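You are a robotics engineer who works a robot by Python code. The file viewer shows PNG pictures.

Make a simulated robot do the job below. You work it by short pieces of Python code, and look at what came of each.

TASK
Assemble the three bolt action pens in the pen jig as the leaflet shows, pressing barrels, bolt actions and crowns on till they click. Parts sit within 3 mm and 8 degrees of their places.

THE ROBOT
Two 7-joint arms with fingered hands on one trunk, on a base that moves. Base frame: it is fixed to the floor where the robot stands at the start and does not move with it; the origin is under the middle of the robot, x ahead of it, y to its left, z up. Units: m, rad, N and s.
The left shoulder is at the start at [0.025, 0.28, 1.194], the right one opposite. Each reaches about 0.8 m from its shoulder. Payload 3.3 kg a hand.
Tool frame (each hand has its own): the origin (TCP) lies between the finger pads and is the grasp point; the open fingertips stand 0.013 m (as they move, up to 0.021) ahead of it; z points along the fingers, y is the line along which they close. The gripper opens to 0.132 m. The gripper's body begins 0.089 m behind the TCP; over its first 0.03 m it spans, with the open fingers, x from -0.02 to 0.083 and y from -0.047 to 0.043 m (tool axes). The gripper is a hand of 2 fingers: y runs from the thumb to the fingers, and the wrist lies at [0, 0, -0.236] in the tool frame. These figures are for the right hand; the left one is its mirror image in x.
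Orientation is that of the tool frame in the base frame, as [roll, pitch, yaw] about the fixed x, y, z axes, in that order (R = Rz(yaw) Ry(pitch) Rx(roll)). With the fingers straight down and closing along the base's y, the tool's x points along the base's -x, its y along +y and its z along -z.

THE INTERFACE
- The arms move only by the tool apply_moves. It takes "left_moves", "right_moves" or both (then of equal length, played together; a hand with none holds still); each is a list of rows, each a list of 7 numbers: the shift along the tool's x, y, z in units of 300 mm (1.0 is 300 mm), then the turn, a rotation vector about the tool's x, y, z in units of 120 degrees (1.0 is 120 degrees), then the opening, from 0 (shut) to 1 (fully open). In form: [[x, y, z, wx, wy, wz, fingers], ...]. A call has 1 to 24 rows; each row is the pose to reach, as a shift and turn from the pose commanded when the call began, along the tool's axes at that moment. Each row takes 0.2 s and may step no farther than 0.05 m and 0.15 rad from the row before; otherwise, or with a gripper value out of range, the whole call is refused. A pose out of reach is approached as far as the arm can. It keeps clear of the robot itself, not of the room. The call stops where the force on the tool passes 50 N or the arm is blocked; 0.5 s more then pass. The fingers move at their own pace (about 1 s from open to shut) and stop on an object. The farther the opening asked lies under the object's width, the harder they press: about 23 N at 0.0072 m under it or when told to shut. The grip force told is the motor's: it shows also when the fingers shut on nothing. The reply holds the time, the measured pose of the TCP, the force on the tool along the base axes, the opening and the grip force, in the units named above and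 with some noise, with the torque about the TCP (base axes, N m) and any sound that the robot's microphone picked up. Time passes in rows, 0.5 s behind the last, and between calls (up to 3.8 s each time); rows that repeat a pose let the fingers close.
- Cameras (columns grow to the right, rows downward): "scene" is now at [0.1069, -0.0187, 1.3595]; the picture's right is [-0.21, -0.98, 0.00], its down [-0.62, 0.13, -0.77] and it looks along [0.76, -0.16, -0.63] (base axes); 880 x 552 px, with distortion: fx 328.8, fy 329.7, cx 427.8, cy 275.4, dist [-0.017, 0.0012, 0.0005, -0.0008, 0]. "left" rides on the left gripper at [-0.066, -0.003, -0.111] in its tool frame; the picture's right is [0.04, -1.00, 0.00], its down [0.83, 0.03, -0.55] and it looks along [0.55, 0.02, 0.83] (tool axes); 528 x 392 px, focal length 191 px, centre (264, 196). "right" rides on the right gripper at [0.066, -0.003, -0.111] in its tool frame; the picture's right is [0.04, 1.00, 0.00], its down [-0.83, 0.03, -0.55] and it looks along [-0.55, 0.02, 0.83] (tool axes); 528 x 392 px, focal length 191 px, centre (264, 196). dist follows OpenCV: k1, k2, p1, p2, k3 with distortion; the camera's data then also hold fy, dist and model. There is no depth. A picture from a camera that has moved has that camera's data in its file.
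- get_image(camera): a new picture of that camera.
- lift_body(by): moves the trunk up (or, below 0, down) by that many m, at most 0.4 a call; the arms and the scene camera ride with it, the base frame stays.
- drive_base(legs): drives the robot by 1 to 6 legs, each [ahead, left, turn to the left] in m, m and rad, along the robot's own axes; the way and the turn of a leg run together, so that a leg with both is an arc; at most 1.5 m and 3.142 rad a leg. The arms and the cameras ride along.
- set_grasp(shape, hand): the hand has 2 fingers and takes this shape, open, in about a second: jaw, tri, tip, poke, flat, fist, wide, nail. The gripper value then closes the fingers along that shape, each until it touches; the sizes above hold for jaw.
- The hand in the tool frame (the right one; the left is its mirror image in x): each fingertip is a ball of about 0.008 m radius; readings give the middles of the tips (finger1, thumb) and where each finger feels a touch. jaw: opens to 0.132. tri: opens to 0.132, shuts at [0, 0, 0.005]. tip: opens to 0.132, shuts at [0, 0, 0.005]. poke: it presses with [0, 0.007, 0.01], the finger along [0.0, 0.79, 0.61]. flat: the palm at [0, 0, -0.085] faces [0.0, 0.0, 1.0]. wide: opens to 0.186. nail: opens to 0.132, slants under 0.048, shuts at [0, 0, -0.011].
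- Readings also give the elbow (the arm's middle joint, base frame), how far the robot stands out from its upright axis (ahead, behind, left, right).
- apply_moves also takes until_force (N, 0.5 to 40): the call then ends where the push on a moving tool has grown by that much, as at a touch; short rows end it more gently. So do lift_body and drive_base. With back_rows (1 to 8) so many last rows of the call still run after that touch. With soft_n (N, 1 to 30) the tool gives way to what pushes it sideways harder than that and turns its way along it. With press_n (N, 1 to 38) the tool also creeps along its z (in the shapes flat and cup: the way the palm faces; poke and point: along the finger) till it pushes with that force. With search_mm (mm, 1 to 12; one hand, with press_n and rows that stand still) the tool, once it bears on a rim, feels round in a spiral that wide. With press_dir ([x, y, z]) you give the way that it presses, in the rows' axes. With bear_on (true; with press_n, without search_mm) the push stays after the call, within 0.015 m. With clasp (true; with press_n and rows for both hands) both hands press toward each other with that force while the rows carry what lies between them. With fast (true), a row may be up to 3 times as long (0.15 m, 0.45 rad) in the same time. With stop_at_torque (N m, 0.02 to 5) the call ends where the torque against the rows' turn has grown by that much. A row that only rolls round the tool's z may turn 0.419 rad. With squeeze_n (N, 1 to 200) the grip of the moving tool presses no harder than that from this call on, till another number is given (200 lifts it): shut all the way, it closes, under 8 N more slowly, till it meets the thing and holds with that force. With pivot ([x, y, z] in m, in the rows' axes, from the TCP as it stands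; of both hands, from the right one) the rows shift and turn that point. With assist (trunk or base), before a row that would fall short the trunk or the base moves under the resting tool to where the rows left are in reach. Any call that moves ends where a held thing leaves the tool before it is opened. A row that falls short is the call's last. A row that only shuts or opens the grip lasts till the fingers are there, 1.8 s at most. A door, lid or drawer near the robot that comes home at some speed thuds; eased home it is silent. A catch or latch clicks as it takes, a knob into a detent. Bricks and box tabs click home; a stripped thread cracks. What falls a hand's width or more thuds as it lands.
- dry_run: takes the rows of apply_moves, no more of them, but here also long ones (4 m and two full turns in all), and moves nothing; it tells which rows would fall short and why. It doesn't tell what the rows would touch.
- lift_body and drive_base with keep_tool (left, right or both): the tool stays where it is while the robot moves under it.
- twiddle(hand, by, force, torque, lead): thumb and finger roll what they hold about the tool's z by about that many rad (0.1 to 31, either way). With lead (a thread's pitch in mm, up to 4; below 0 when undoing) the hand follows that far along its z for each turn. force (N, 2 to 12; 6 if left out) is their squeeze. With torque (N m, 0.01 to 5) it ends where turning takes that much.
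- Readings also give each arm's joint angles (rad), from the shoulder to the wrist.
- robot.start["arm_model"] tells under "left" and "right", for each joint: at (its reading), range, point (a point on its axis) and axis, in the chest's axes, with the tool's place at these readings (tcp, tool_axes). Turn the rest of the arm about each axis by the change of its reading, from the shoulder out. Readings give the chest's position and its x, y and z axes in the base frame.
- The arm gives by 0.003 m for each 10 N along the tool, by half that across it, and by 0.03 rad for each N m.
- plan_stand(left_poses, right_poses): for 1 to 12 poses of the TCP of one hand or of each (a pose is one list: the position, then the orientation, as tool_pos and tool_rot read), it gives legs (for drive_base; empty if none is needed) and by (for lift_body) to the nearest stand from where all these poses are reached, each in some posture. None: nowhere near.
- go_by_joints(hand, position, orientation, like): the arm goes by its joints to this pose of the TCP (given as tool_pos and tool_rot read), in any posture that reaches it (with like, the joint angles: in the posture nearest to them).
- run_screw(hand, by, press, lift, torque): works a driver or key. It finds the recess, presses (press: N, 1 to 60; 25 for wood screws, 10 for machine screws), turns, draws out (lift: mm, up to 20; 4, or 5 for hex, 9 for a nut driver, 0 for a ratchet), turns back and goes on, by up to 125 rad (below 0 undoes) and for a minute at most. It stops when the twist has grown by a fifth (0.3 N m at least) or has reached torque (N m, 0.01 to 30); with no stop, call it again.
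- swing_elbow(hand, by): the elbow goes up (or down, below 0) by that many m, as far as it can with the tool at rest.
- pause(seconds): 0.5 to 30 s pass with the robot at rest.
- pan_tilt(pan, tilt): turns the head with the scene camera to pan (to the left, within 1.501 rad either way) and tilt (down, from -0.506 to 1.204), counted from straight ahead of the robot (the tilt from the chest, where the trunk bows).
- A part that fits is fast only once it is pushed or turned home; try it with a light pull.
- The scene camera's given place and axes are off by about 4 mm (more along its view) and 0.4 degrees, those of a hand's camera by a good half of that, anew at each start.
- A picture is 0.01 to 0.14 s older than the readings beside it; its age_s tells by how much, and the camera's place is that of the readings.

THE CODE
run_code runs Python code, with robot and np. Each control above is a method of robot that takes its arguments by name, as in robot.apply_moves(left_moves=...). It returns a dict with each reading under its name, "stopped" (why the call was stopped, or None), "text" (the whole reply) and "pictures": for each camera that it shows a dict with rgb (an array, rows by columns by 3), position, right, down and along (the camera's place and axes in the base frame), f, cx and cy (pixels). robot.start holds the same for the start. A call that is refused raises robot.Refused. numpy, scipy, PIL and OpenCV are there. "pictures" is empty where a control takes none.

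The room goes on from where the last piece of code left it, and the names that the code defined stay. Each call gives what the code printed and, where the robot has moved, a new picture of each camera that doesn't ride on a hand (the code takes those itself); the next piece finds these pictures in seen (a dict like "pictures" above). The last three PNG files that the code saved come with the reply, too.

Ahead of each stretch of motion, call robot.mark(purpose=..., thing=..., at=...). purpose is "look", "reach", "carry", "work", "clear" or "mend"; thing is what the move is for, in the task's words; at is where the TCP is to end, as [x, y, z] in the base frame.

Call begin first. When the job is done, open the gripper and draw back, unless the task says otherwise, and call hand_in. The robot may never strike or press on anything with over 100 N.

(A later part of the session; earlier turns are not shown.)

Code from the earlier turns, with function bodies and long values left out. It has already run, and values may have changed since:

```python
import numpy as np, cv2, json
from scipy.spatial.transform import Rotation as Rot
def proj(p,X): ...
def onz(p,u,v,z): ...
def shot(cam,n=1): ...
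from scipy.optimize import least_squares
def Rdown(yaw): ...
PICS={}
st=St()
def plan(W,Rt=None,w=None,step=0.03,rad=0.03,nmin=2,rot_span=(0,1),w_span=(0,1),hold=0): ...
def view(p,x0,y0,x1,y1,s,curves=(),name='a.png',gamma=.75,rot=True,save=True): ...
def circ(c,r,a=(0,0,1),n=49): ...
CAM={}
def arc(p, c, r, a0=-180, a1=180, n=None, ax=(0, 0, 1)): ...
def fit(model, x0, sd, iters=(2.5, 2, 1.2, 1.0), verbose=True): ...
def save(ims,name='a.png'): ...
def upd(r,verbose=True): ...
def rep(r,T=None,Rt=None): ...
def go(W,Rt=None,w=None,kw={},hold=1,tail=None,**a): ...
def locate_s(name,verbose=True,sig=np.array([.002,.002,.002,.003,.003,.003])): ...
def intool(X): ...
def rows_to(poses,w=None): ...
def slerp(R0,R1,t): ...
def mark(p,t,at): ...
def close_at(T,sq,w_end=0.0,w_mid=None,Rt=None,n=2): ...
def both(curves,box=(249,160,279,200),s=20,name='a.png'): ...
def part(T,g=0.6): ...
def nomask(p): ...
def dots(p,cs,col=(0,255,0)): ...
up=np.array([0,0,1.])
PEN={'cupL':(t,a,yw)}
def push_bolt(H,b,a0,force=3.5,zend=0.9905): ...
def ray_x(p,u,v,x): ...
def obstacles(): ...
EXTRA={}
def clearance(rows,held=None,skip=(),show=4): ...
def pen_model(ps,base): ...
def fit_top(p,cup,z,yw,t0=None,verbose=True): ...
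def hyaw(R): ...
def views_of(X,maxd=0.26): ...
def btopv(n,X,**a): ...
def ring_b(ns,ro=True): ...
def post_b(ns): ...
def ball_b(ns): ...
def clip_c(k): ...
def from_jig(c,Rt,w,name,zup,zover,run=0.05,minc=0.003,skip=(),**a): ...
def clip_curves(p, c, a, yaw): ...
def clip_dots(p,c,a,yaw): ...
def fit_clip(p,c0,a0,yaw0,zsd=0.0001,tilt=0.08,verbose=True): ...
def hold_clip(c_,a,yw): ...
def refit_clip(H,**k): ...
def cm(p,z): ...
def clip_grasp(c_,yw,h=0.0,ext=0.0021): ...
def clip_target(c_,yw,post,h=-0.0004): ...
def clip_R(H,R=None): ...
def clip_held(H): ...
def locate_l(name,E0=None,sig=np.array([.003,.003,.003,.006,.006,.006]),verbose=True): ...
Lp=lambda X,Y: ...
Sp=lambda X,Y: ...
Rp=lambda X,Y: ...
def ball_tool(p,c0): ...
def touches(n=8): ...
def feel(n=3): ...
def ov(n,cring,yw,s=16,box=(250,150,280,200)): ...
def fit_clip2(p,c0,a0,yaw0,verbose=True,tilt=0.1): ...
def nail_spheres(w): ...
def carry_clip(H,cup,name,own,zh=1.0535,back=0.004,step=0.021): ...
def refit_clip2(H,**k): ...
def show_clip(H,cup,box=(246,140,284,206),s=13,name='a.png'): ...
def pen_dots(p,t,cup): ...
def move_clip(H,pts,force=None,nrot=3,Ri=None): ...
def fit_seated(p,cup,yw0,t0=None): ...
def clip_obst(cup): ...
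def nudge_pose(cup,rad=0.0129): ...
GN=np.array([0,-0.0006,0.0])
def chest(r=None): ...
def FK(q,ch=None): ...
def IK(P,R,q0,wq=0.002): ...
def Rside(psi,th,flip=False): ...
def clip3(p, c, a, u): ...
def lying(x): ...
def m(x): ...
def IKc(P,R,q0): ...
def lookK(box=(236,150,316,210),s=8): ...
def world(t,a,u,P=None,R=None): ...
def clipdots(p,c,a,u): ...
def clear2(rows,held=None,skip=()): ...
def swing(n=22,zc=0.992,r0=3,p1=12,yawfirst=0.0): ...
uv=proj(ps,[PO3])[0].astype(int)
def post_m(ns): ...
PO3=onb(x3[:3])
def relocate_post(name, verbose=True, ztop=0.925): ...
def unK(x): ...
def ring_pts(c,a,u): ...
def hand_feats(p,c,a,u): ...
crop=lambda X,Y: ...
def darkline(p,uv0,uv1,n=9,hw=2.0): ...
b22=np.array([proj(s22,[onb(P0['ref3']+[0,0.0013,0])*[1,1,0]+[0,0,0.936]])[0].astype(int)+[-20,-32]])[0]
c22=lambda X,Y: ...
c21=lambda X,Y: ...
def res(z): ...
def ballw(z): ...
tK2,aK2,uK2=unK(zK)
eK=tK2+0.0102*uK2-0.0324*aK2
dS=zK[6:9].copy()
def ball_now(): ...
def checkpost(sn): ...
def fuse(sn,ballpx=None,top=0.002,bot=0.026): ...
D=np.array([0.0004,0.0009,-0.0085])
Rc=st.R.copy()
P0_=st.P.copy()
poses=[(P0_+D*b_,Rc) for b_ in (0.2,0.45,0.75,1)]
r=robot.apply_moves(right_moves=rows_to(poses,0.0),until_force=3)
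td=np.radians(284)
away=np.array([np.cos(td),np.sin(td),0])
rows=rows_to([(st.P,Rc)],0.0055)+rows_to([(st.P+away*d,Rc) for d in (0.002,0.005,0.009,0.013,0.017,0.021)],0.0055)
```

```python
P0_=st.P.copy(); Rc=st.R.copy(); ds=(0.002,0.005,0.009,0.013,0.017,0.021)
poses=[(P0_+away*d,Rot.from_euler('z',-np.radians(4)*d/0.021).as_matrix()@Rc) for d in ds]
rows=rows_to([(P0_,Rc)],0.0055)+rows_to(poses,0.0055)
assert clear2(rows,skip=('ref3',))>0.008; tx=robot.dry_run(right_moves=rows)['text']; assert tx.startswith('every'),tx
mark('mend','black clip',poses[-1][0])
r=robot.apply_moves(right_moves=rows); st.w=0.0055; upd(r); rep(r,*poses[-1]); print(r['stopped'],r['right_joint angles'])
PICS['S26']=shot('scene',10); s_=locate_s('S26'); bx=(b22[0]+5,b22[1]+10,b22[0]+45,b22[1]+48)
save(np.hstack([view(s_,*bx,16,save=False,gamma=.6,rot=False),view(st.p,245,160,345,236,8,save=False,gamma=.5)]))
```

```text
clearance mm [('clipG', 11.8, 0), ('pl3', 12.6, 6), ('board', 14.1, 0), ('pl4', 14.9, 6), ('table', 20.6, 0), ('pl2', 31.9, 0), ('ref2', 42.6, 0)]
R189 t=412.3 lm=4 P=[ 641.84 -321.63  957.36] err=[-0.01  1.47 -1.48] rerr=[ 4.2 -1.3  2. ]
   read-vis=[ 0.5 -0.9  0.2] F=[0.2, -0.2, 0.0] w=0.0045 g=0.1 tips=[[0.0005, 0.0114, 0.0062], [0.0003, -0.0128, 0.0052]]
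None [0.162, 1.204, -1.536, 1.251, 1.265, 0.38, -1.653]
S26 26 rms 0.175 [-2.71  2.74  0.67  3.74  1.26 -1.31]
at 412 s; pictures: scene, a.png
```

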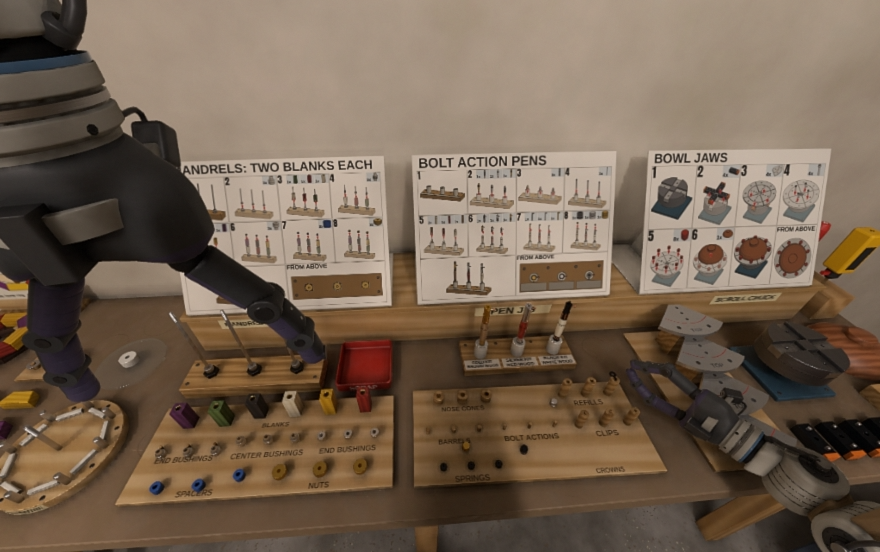

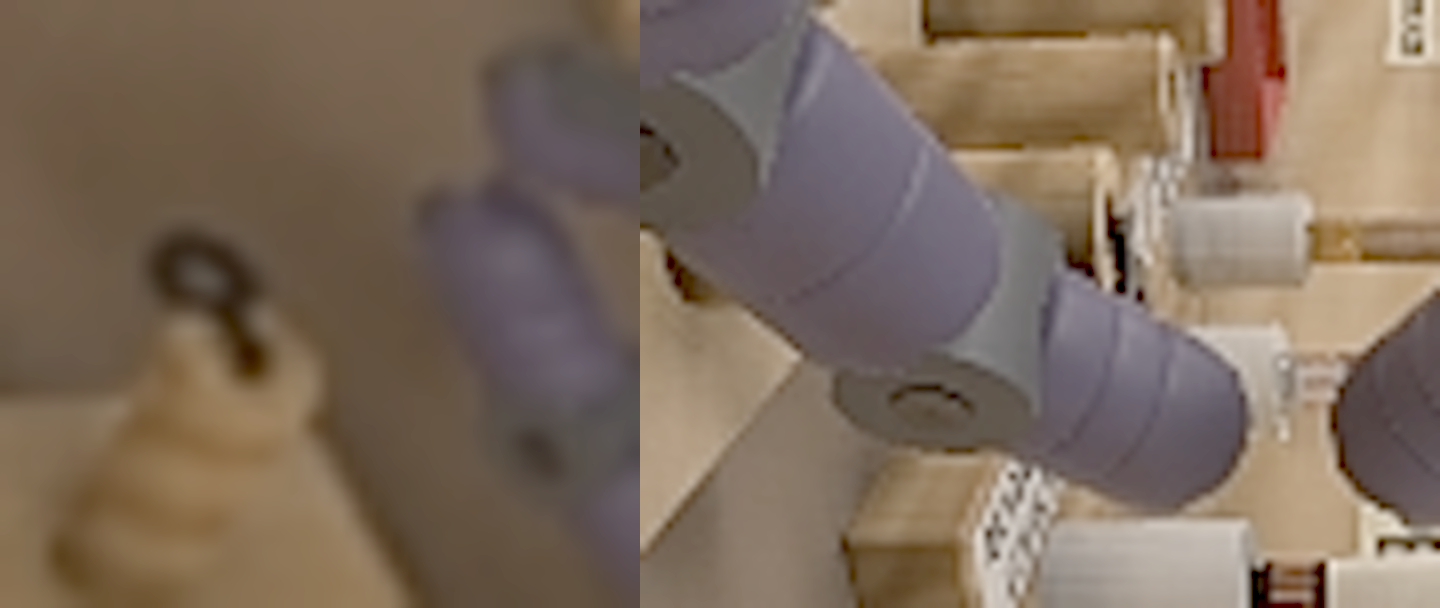

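```python
uvr=np.array(bx[:2])+np.array([203,275])/16-0.5+[0,0.18]
for z in (0.9375,0.939,0.941): 
    X=onz(s_,*uvr,z); print(z,X*1000,(X-PO3)*1000,np.linalg.norm((X-PO3)[:2])*1000,np.degrees(np.arctan2((X-PO3)[1],(X-PO3)[0])))
X=onz(s_,*uvr,0.9385); uu=PO3-X; uu[2]=0; uu/=np.linalg.norm(uu)
cur=clipdots(st.p,X,up,uu)+dots(st.p,[circ(PO3,0.0079,n=31)],(255,0,0))
both(cur,box=(270,190,305,225),s=20)
```

```text
0.9375 [ 651.1518 -287.7112  937.5   ] [10.4506  0.0015  1.5448] 10.450641939006164 0.008150927098161996
0.939 [ 650.2118 -286.6492  939.    ] [9.5107 1.0634 3.0448] 9.569948308698553 6.379898817796143
0.941 [ 648.9585 -285.2333  941.    ] [8.2574 2.4793 5.0448] 8.621582933840369 16.712611468272463
at 412 s; pictures: a.png
```

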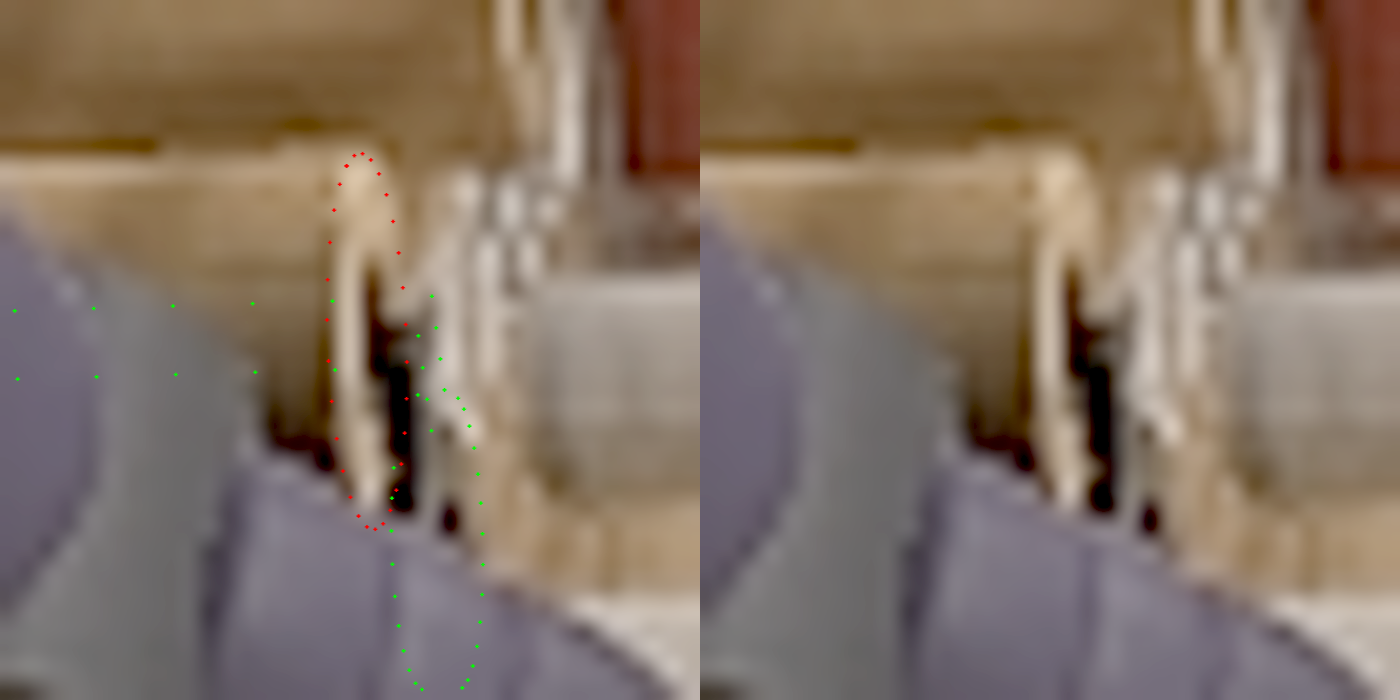

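```python
cB=np.array([0.6512,-0.2877,0.9375]); EXTRA['ringB']=(cB-[0.001,0,0.006],cB-[-0.001,0,0.006],0.0075); EXTRA.pop('pinK',None)
RN=Rdown(np.radians(21.5)); Th=np.r_[(cB-RN@GN)[:2],0.972]
P0_,R0_=st.P.copy(),st.R.copy(); n=19; poses=[]
sm=lambda t:(lambda t:t*t*(3-2*t))(np.clip(t,0,1))
for i in range(1,n+1):
    t=np.clip((i-1)/(n-1),0,1); ur=t-0.3*np.sin(2*np.pi*t)/(2*np.pi)
    poses.append((np.r_[P0_[:2]+(Th[:2]-P0_[:2])*sm((i-5)/(n-5)),P0_[2]+0.022*sm(i/5)+(Th[2]-P0_[2]-0.022)*sm((i-10)/9)],slerp(R0_,RN,ur)))
rows=rows_to(poses,0.02); A=np.array(rows); print(np.linalg.norm(np.diff(A[:,3:6],axis=0),axis=1).max()*2.094)
for i,rw in enumerate(rows): rw[6]=float((0.0055+(0.05-0.0055)*sm((i-9)/9))/0.132)
cl=clear2(rows); tx=robot.dry_run(right_moves=rows)['text']; print(tx)
assert cl>0.006 and tx.startswith('every')
mark('mend','black clip',np.r_[Th[:2],0.933])
r=robot.apply_moves(right_moves=rows); st.w=0.05; upd(r); rep(r,Th,RN); print(r['stopped'],r['right_joint angles'])
r=robot.set_grasp(shape='nail',hand='right'); hand_spheres=nail_spheres; st.w=0.132; upd(r); rep(r)
uv=proj(st.p,[cB])[0].astype(int)
both(clip_dots(st.p,cB,up,0.0)[:2],box=(uv[0]-18,uv[1]-30,uv[0]+22,uv[1]+14),s=16)
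```

```text
0.15267027179661674
clearance mm [('pl3', 13.3, 0), ('pl4', 15.0, 0), ('clipG', 16.0, 6), ('ref3', 17.5, 0), ('table', 19.7, 0), ('board', 19.9, 0), ('ringB', 20.3, 0)]
every row is in reach
right fingertips at the last pose, as now bent (base frame): [[0.647, -0.278, 0.967], [0.655, -0.299, 0.968]]
Traceback (most recent call last):
  File "code241", line 13, in <module>
    r=robot.apply_moves(right_moves=rows); st.w=0.05; upd(r); rep(r,Th,RN); print(r['stopped'],r['right_joint angles'])
Refused: row 10 steps farther than a row can; nothing moved
at 412 s; pictures: scene
```

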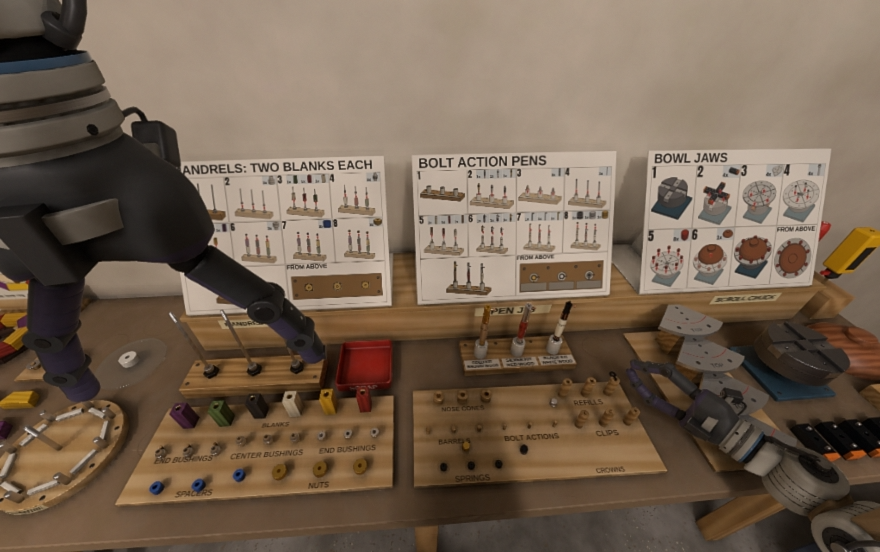

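```python
P0_,R0_=st.P.copy(),st.R.copy(); n=21; poses=[]
for i in range(1,n+1):
    t=np.clip((i-1)/(n-1),0,1); ur=t-0.3*np.sin(2*np.pi*t)/(2*np.pi)
    poses.append((np.r_[P0_[:2]+(Th[:2]-P0_[:2])*sm((i-5)/(n-5)),P0_[2]+0.022*sm(i/5)+(Th[2]-P0_[2]-0.022)*sm((i-11)/10)],slerp(R0_,RN,ur)))
rows=rows_to(poses,0.02); A=np.array(rows); print(np.linalg.norm(np.diff(A[:,3:6],axis=0),axis=1).max()*2.094)
for i,rw in enumerate(rows): rw[6]=float((0.0055+(0.05-0.0055)*sm((i-11)/9))/0.132)
cl=clear2(rows); tx=robot.dry_run(right_moves=rows)['text']
assert cl>0.006 and tx.startswith('every'),tx
mark('mend','black clip',np.r_[Th[:2],0.933])
r=robot.apply_moves(right_moves=rows); st.w=0.05; upd(r); rep(r,Th,RN); print(r['stopped'],r['right_joint angles'])
r=robot.set_grasp(shape='nail',hand='right'); hand_spheres=nail_spheres; st.w=0.132; upd(r); rep(r)
uv=proj(st.p,[cB])[0].astype(int)
both(clip_dots(st.p,cB,up,0.0)[:2],box=(uv[0]-18,uv[1]-30,uv[0]+22,uv[1]+14),s=16)
```

```text
0.13752481368492464
clearance mm [('pl3', 13.3, 0), ('pl4', 15.0, 0), ('clipG', 15.8, 6), ('ref3', 17.5, 0), ('table', 19.7, 0), ('board', 19.9, 0), ('ringB', 20.3, 0)]
R190 landmarks 12 rms px 0.194 d [ 1.55  1.01 -1.2   0.94 -1.28  0.32]
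R190 t=416.9 lm=12 P=[ 652.   -285.7   974.63] err=[1.02 1.45 2.63] rerr=[ -4.3  -5.6 -11.6]
   read-vis=[-0.5 -1.9 -0.6] F=[0.7, 0.2, -0.4] w=0.0498 g=0.0 tips=[[0.0007, 0.0319, 0.0053], [-0.0003, -0.0333, 0.0055]]
None [1.511, 1.026, -1.602, 1.548, -1.478, -0.04, 0.286]
R191 landmarks 12 rms px 0.189 d [ 0.83  0.55  0.7   2.85 -0.81 -0.36]
R191 t=417.8 lm=12 P=[ 652.   -285.58  973.89]
   read-vis=[ 0.1 -2.4 -1.8] F=[-0.1, 0.1, -1.0] w=0.1311 g=0.2 tips=[[0.0, 0.0731, 0.0061], [-0.0002, -0.0736, 0.0054]]
at 418 s; pictures: scene, a.png
```

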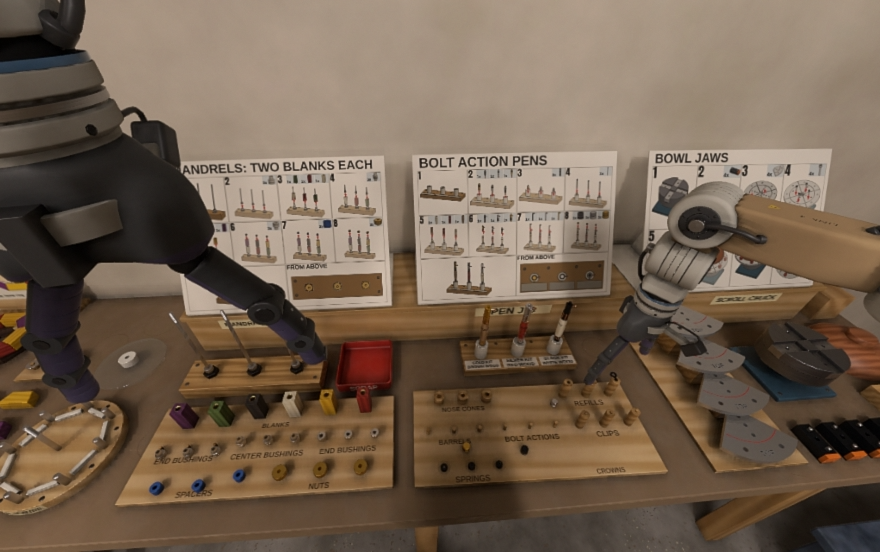

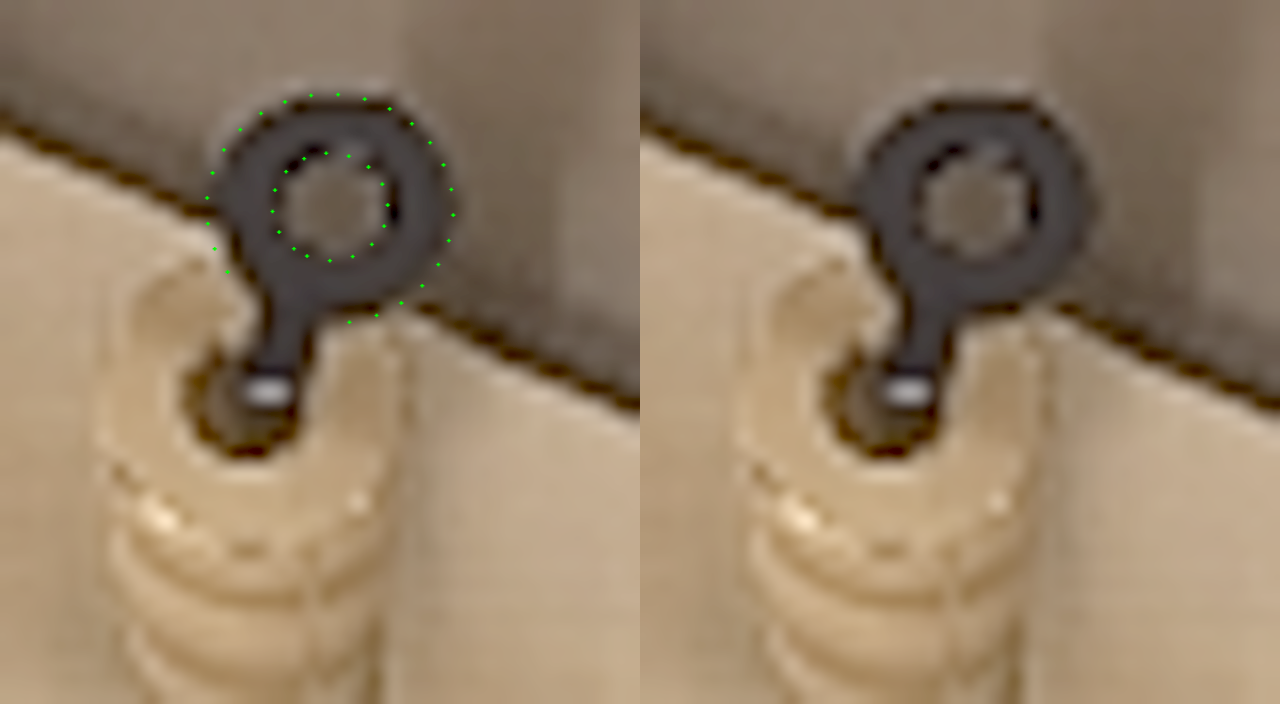

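```python
def fit_ringB(p,c0,yw0):
    q=nomask(p)
    def m(x):
        c=np.r_[x[:2],0.9375]; d=clip_curves(q,c,up,x[2]); u=np.array([-np.cos(x[2]),-np.sin(x[2]),0]); v=np.cross(up,u); s=np.linspace(0.0068,0.009,3)[:,None]
        return [(q,arc(q,c,x[3],70,290,18)),(q,c+s*u+x[4]*v),(q,c+s*u-x[4]*v)]
    x=fit(m,[c0[0],c0[1],yw0,0.0063,0.0016],[.0015,.0015,.15,.0003,.0003],iters=(1.5,1.2,1,1)); return np.r_[x[:2],0.9375],x[2]
cB,ywB=fit_ringB(st.p,cB,0.0); print(np.degrees(ywB))
RN=Rdown(ywB+np.radians(21.5)); T=np.r_[(cB-RN@np.array([0,-0.0009,0]))[:2],0.9340]
P0_,R0_=st.P.copy(),st.R.copy()
us=[0.03,0.08,0.15,0.25,0.4,0.58,0.76,0.9,1,1,1]; ws=[0.10,0.07,0.045,0.03,0.026,0.026,0.026,0.026,0.026,0.026,0.026]
rows=[]
for u,w in zip(us,ws): rows+=rows_to([(np.r_[P0_[:2]+(T[:2]-P0_[:2])*min(1,u/0.58),P0_[2]+(T[2]-P0_[2])*u],slerp(R0_,RN,min(1,u/0.58)))],w)
clearance(rows); tx=robot.dry_run(right_moves=rows)['text']; print(tx); assert tx.startswith('every')
mark('mend','black clip',T)
r=robot.apply_moves(right_moves=rows); st.w=0.026; upd(r); rep(r,T,RN); print(r['right_joint angles'])
cB2,ywB2=fit_ringB(st.p,cB,ywB); print(intool(cB2)*1000,np.degrees(ywB2))
both(clip_dots(st.p,cB2,up,ywB2)[:2],box=(240,150,290,200),s=14)
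```

```text
fit [ 651.43 -287.86   22.85    6.38    1.44] sd [ 0.15  0.09 17.17  0.1   0.11] n 24 med|r| 0.14
1.3090680395800498
clearance mm [('ref2', np.float64(3.9), 8), ('ref3', np.float64(7.4), 8), ('ringB', np.float64(7.8), 8), ('ref1', np.float64(38.0), 8)]
every row is in reach
right fingertips at the last pose, as now bent (base frame): [[0.621, -0.222, 0.927], [0.679, -0.358, 0.928]]
R192 landmarks 11 rms px 0.163 d [ 1.    1.9   0.07  1.9  -3.49 -0.04]
R192 t=420.1 lm=11 P=[ 650.48 -288.02  934.44] err=[-0.6  -0.99  0.44] rerr=[-3.   2.2  2.9]
   read-vis=[-0.1 -3.  -1.9] F=[-0.3, 0.3, 1.2] w=0.0277 g=0.0 tips=[[0.0004, 0.0207, -0.0104], [0.0001, -0.0227, -0.0115]]
   right_mean force [0.01, 0.01, -0.4]
[1.592, 0.991, -1.909, 1.524, -1.246, 0.021, 0.262]
fit [ 651.56 -287.75   89.07    6.41    2.03] sd [ 0.1   0.07 13.48  0.07  0.09] n 24 med|r| 0.1
[-1.0885 -0.1768 -3.0635] 5.1032161193013605
at 420 s; pictures: scene, a.png
```

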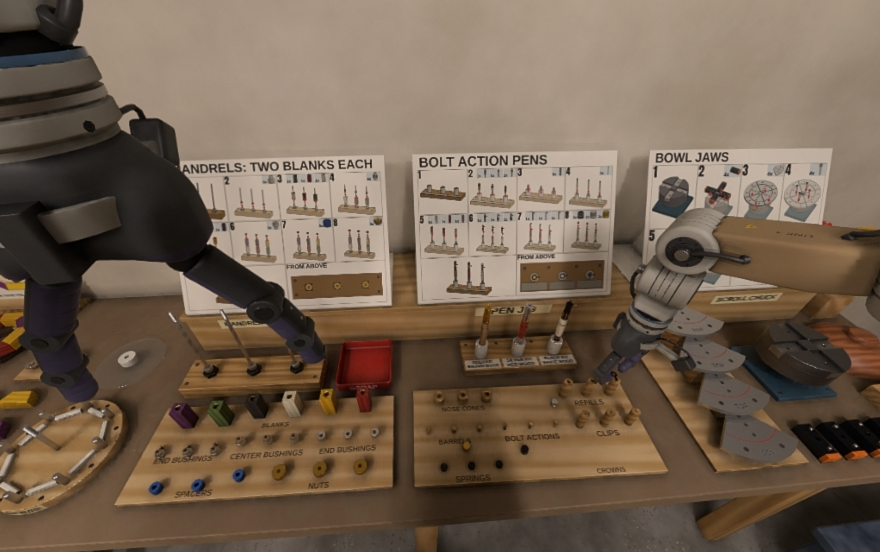

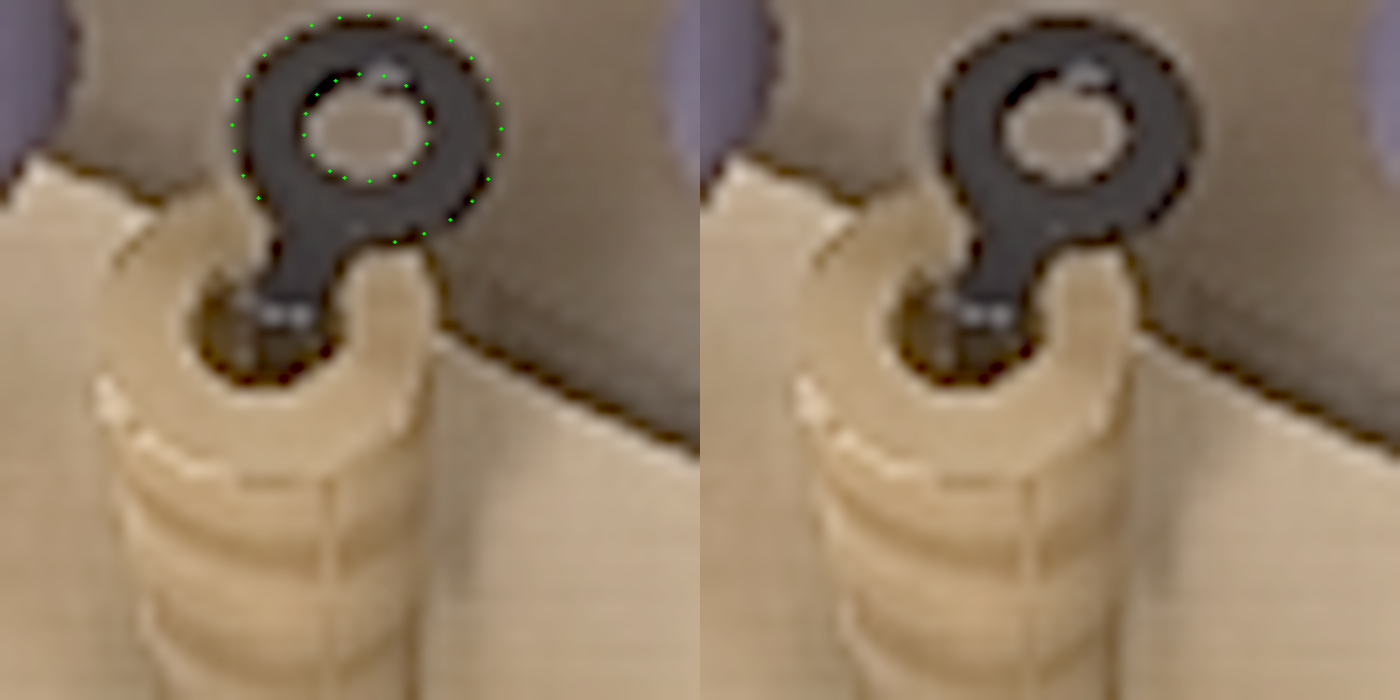

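```python
cB=(cB+cB2*2)/3; RN=Rdown(np.radians(3+22))
T=np.r_[(cB-RN@np.array([0,-0.0009,0]))[:2],0.9332]; T=part(T,0.85)
r=close_at(T,2,0.0,Rt=RN,n=2); print(r['stopped'])
print(intool(cB)*1000)
both(clip_dots(st.p,cB,up,np.radians(3))[:2],box=(240,150,290,200),s=14)
```

```text
R193 landmarks 12 rms px 0.198 d [ 1.38 -0.47  0.76  3.17 -2.01 -0.01]
R193 t=422.3 lm=12 P=[ 651.38 -286.61  932.86] err=[ 0.34  0.52 -0.34] rerr=[ 2.9 -3.3 -3. ]
   read-vis=[ 0.5 -1.8 -1.3] F=[0.2, 0.9, 0.4] w=0.0095 g=2.2 tips=[[-0.0008, 0.0136, -0.0114], [-0.0005, -0.0106, -0.0118]]
   right_mean force [0.31, 0.51, 0.2]
   right_touch [[0.0044, 0.0085, -0.0041], None]
None
[ 0.3461 -1.1202 -4.6406]
at 422 s; pictures: scene, a.png
```

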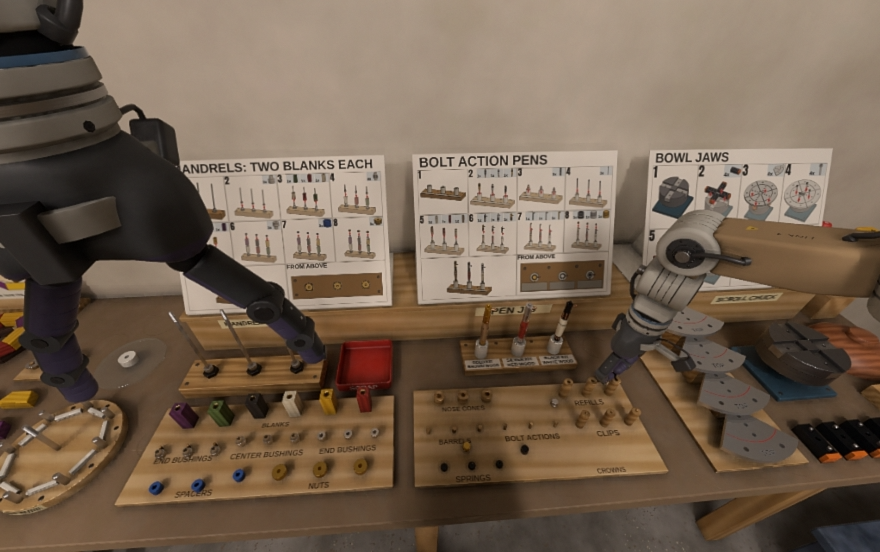

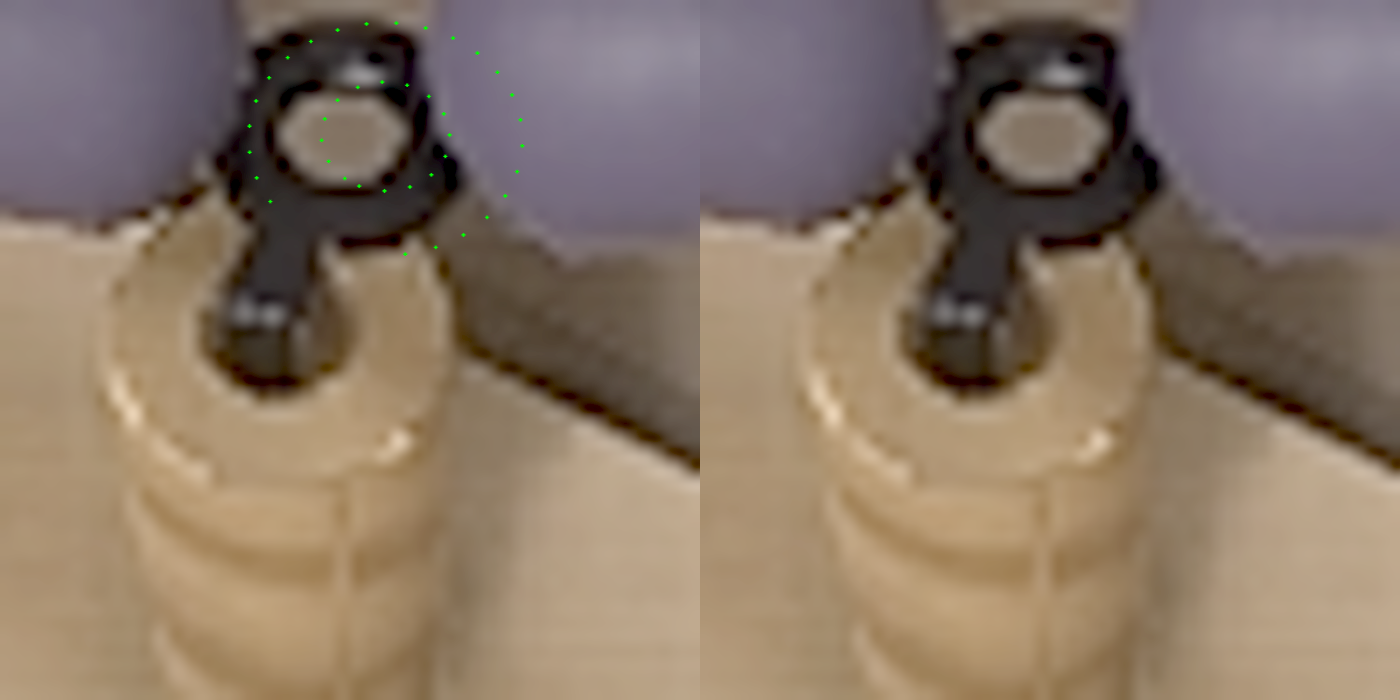

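```python
P0_=st.P.copy(); Rc=st.R.copy(); D=Rc@np.array([-0.0008,0.0004,0])+[0,0,0.0005]
poses=[(P0_+D*t,Rc) for t in (0.4,0.8,1,1,1)]
r=robot.apply_moves(right_moves=rows_to(poses,0.0)); upd(r); rep(r,poses[-1][0],Rc); print(r['stopped'])
c1,a1,yw1=fit_clip2(st.p,np.r_[(cB+Rc@np.array([0,0.0018,0]))[:2],0.9375],up,np.radians(3),tilt=0.001)
both(clip_dots(st.p,c1,a1,yw1)[:2],box=(240,150,290,200),s=14)
```

```text
R194 landmarks 12 rms px 0.174 d [ 1.44 -0.38  0.72  3.4  -2.13 -0.03]
R194 t=423.4 lm=12 P=[ 651.78 -286.32  933.22] err=[-0.16 -0.41 -0.15] rerr=[-0.6  0.2 -0.3]
   read-vis=[ 0.4 -1.9 -1.2] F=[-0.5, 0.0, -0.7] w=0.0083 g=2.0 tips=[[-0.0008, 0.0136, -0.0114], [-0.0005, -0.0106, -0.0118]]
   right_mean force [0.26, 1.22, 0.03]
   right_touch [[0.0029, 0.0073, -0.0037], [0.0021, -0.0061, -0.0048]]
None
clip [ 651.27 -285.85  937.5 ] lean deg [0. 0.] yaw 4.1 in tool [ 0.25  0.65 -4.28] axis [-0.004  0.001 -1.   ]
at 423 s; pictures: scene, a.png
```

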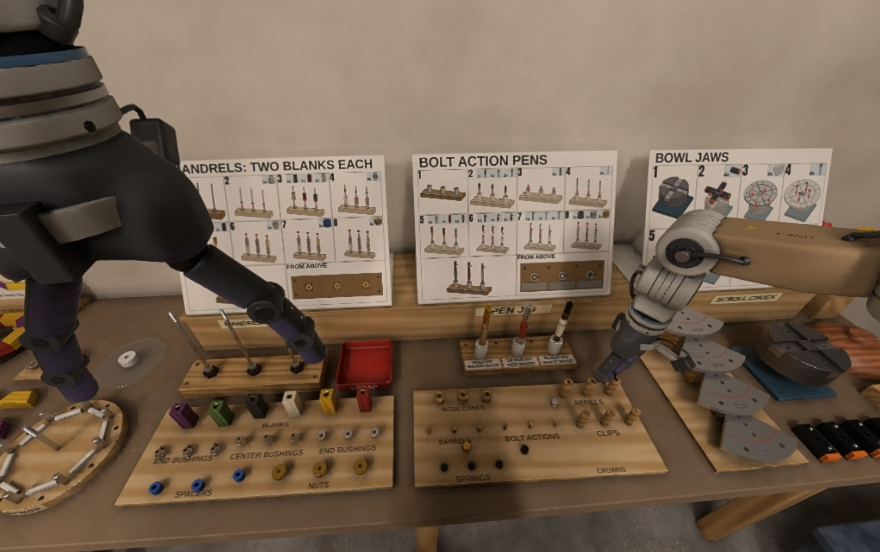

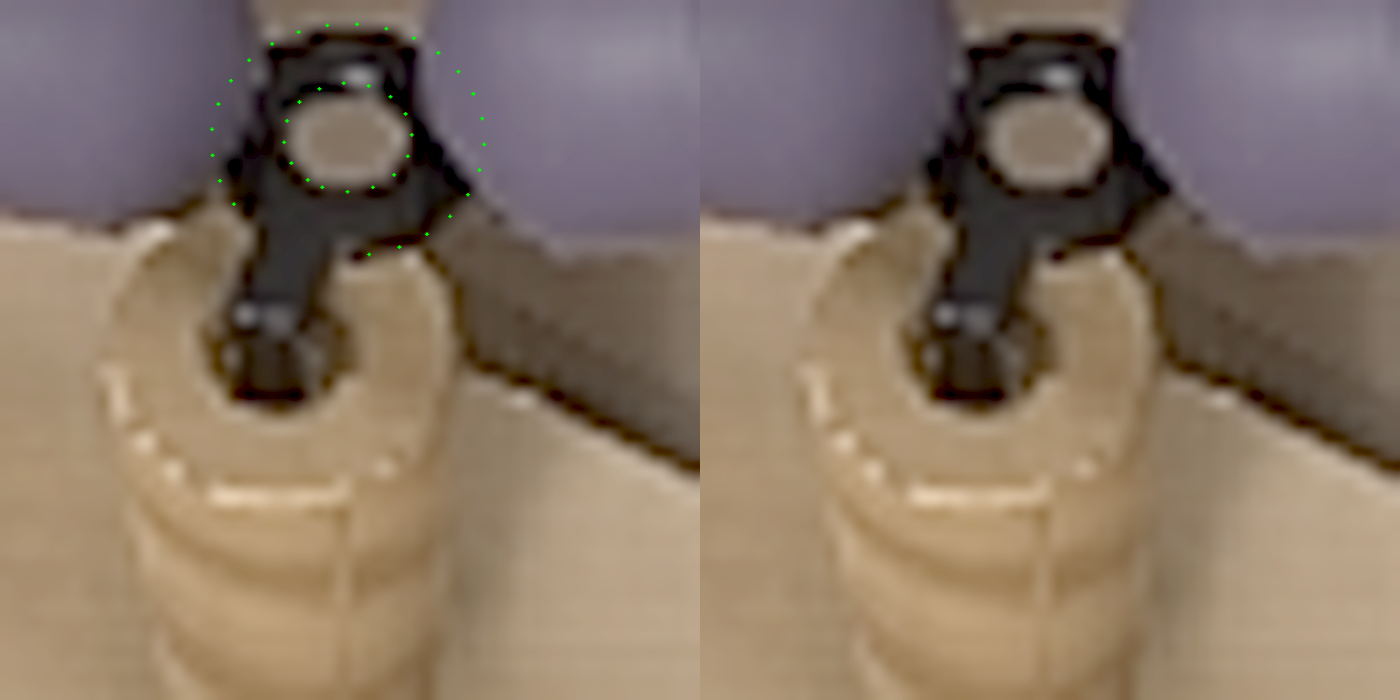

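```python
P0_=st.P.copy(); Rc=st.R.copy(); D=Rc@np.array([-0.0004,0.0005,0])
poses=[(P0_+D*min(1,(i+1)/2)+[0,0,z],Rc) for i,z in enumerate((0.0001,0.0003,0.0007,0.0012,0.002,0.003,0.004))]
mark('carry','black clip',poses[-1][0])
r=robot.apply_moves(right_moves=rows_to(poses,0.0)); upd(r); rep(r,poses[-1][0],Rc); print(r['stopped'])
c1,a1,yw1=fit_clip2(st.p,st.P+st.R@np.array([0.00025,0,-0.0042]),up,np.radians(3),tilt=0.001)
both(clip_dots(st.p,c1,a1,yw1)[:2],box=(240,150,290,200),s=14)
```

```text
R195 landmarks 12 rms px 0.18 d [ 1.03  0.95 -0.67 -0.05  0.09 -0.91]
R195 t=425.3 lm=12 P=[ 652.03 -285.48  937.69] err=[0.1  0.22 0.47] rerr=[ 1.4 -2.4  0.1]
   read-vis=[-0.  -1.1 -1.3] F=[0.1, -0.2, 0.6] w=0.0081 g=1.8 tips=[[0.0, 0.0125, -0.0109], [-0.0005, -0.0106, -0.0118]]
   right_touch [[-0.0017, 0.0071, -0.0048], [0.0005, -0.0053, -0.0048]]
None
clip [ 651.39 -285.62  941.89] lean deg [0. 0.] yaw 7.9 in tool [ 0.62  0.15 -4.2 ] axis [-0.007  0.001 -1.   ]
at 425 s; pictures: scene, a.png
```

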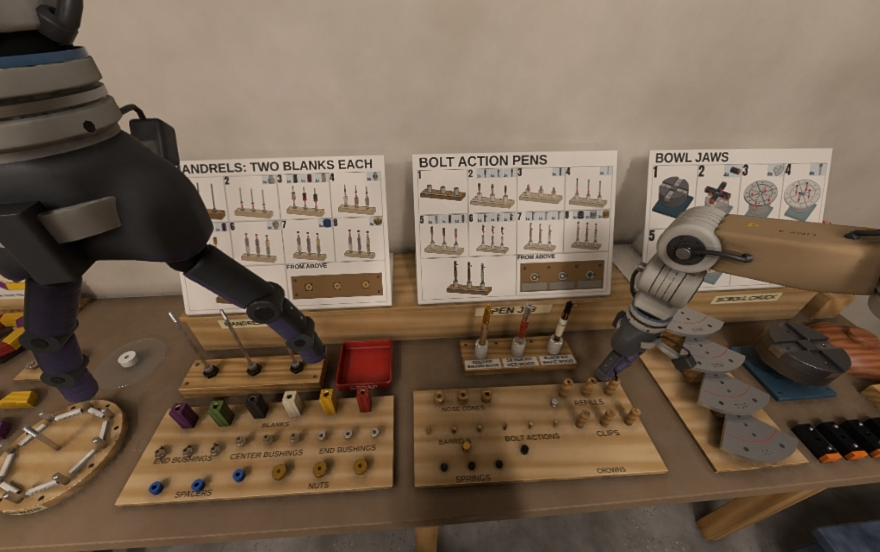

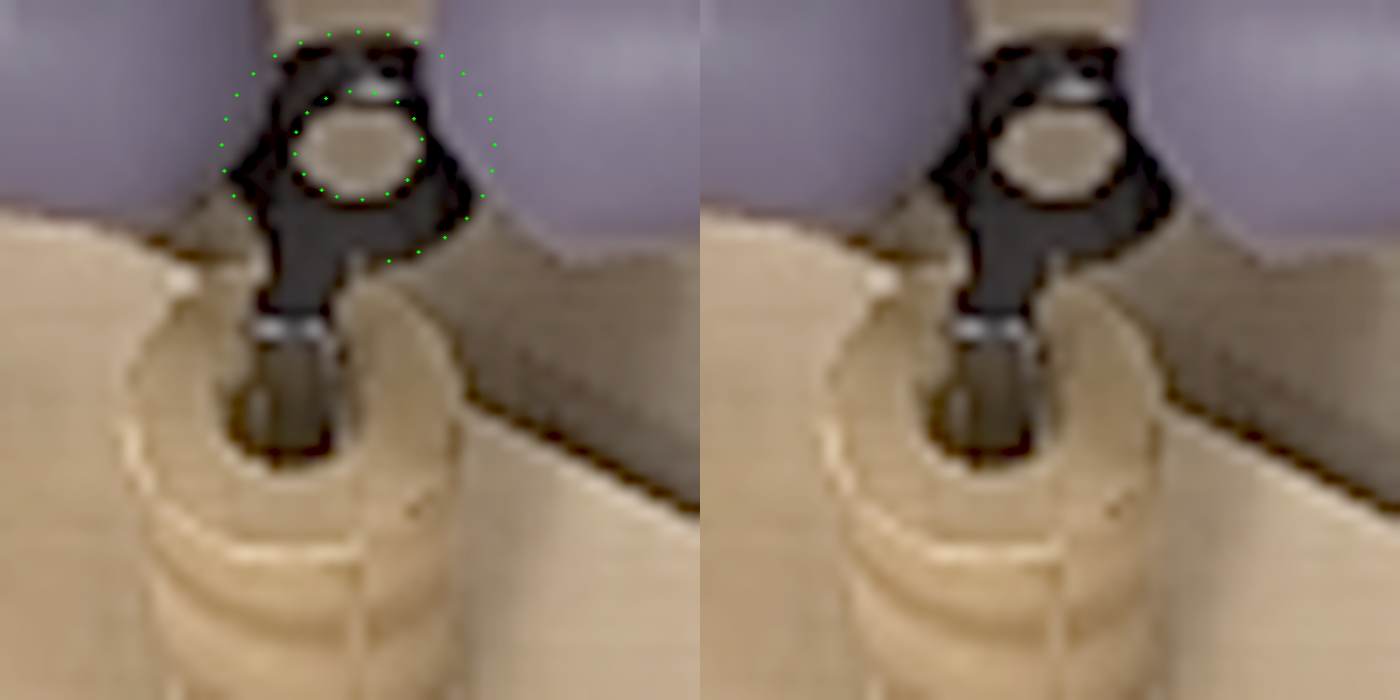

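```python
P0_=st.P.copy(); Rc=st.R.copy(); D=np.array([-0.0003,-0.0004,0])
poses=[(P0_+D*min(1,(i+1)/2)+[0,0,z],Rc) for i,z in enumerate((0.002,0.006,0.012,0.018,0.024,0.030,0.036))]
rows=rows_to(poses,0.0); tx=robot.dry_run(right_moves=rows)['text']; assert tx.startswith('every'),tx
mark('carry','black clip',poses[-1][0])
r=robot.apply_moves(right_moves=rows); upd(r); rep(r,poses[-1][0],Rc); print(r['stopped'],r['right_joint angles'])
c1,a1,yw1=fit_clip2(st.p,st.P+st.R@np.array([0.0006,0,-0.0042]),up,np.radians(6))
both(clip_dots(st.p,c1,a1,yw1),box=(240,140,290,206),s=12)
```

```text
R196 landmarks 13 rms px 0.183 d [ 1.35  0.86  0.47  1.32 -0.68  1.22]
R196 t=426.9 lm=13 P=[ 651.35 -285.53  974.25] err=[-0.38  0.34  0.56] rerr=[-0.7  0.3 -0.3]
   read-vis=[-0.3 -1.8 -1.9] F=[0.1, 0.0, -0.1] w=0.0075 g=2.0 tips=[[0.0, 0.0125, -0.0109], [-0.0005, -0.0106, -0.0118]]
   right_touch [[-0.0017, 0.0072, -0.0043], [0.0004, -0.0055, -0.0047]]
None [1.758, 1.004, -2.009, 1.597, -1.274, 0.086, 0.283]
clip [ 650.88 -285.25  978.45] lean deg [-0.3  0.8] yaw 6.3 in tool [ 0.28  0.46 -4.2 ] axis [-0.007  0.016 -1.   ]
at 427 s; pictures: scene, a.png
```

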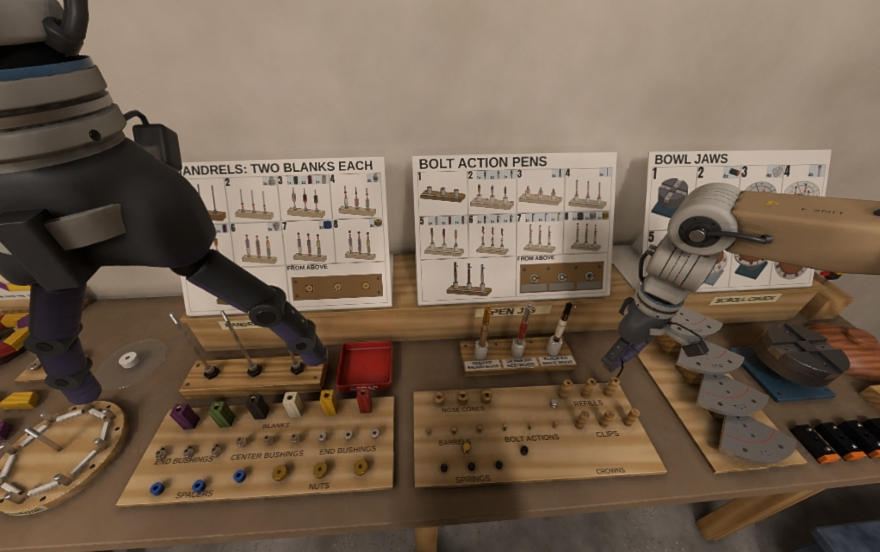

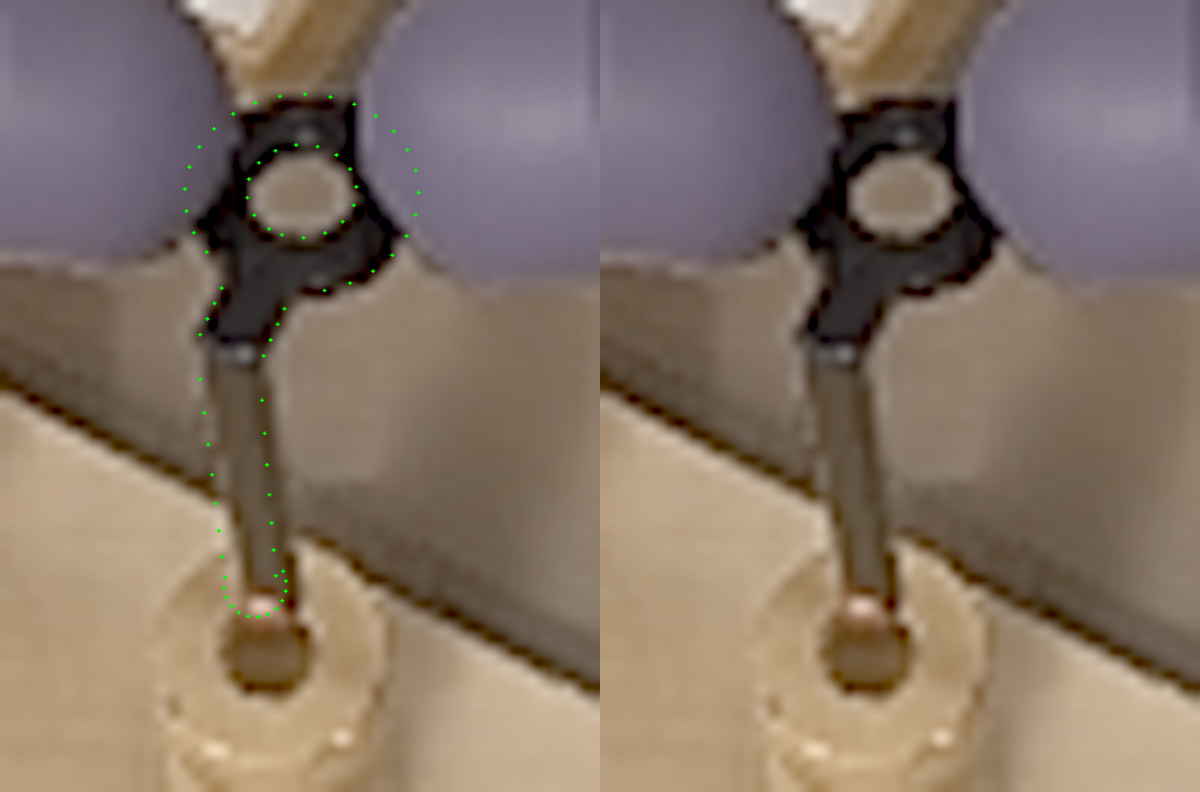

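```python
a_=np.array([-0.012,0.04,-1.]); a_/=np.linalg.norm(a_)
H=hold_clip(c1,st.R@a_,np.radians(6.0)); EXTRA.pop('ringB',None)
Rt=Rot.from_rotvec([0,np.radians(1.5),0]).as_matrix()@clip_R(H); tp=PEN['cupR'][0]
T=np.r_[tp[:2]+[-0.003,0],1.0535]-Rt@H['t']
W=[st.P+[0.004,0.004,0.03],T+[-0.03,-0.008,0.008],T+[-0.008,0,0.005],T]
a=dict(hold=2,rad=0.025,step=0.017,rot_span=(0.1,0.8))
rows,_=plan(W,Rt,**a); print(len(rows)); assert clearance(rows,clip_held(H),skip=('ref3',))>0.002
tx=robot.dry_run(right_moves=rows)['text']; assert tx.startswith('every'),tx
mark('carry','black clip',T+[0.003,0,-0.013]); r=go(W,Rt,**a); print(r['right_joint angles'])
H2=refit_clip2(H)
show_clip(H,'cupR',box=(244,140,290,210),s=12)
```

```text
15
clearance mm [('cupR', np.float64(3.5), 12), ('cupRtop', np.float64(5.4), 12), ('cupRhandle', np.float64(9.1), 12), ('ref2', np.float64(36.1), 0)]
R197 t=430.8 lm=12 P=[ 743.67 -213.09 1048.54] err=[ 0.29  0.23 -0.74] rerr=[-1.1  3.4  3. ]
   read-vis=[ 0.3 -1.8 -1.5] F=[0.3, -1.1, 0.0] w=0.0068 g=1.9 tips=[[0.0, 0.0125, -0.0109], [0.0, -0.0101, -0.0118]]
   right_mean force [0.05, -0.25, 0.14]
   right_touch [[-0.0014, 0.0069, -0.0045], [0.0, -0.0048, -0.0057]]
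[1.895, 0.506, -2.215, 0.998, -1.309, 0.543, 0.278]
clip [ 743.65 -213.04 1052.76] lean deg [3.2 3.6] yaw -5.1 in tool [ 0.08  0.26 -4.21] axis [-0.056  0.09  -0.994]
at 431 s; pictures: scene, a.png
```

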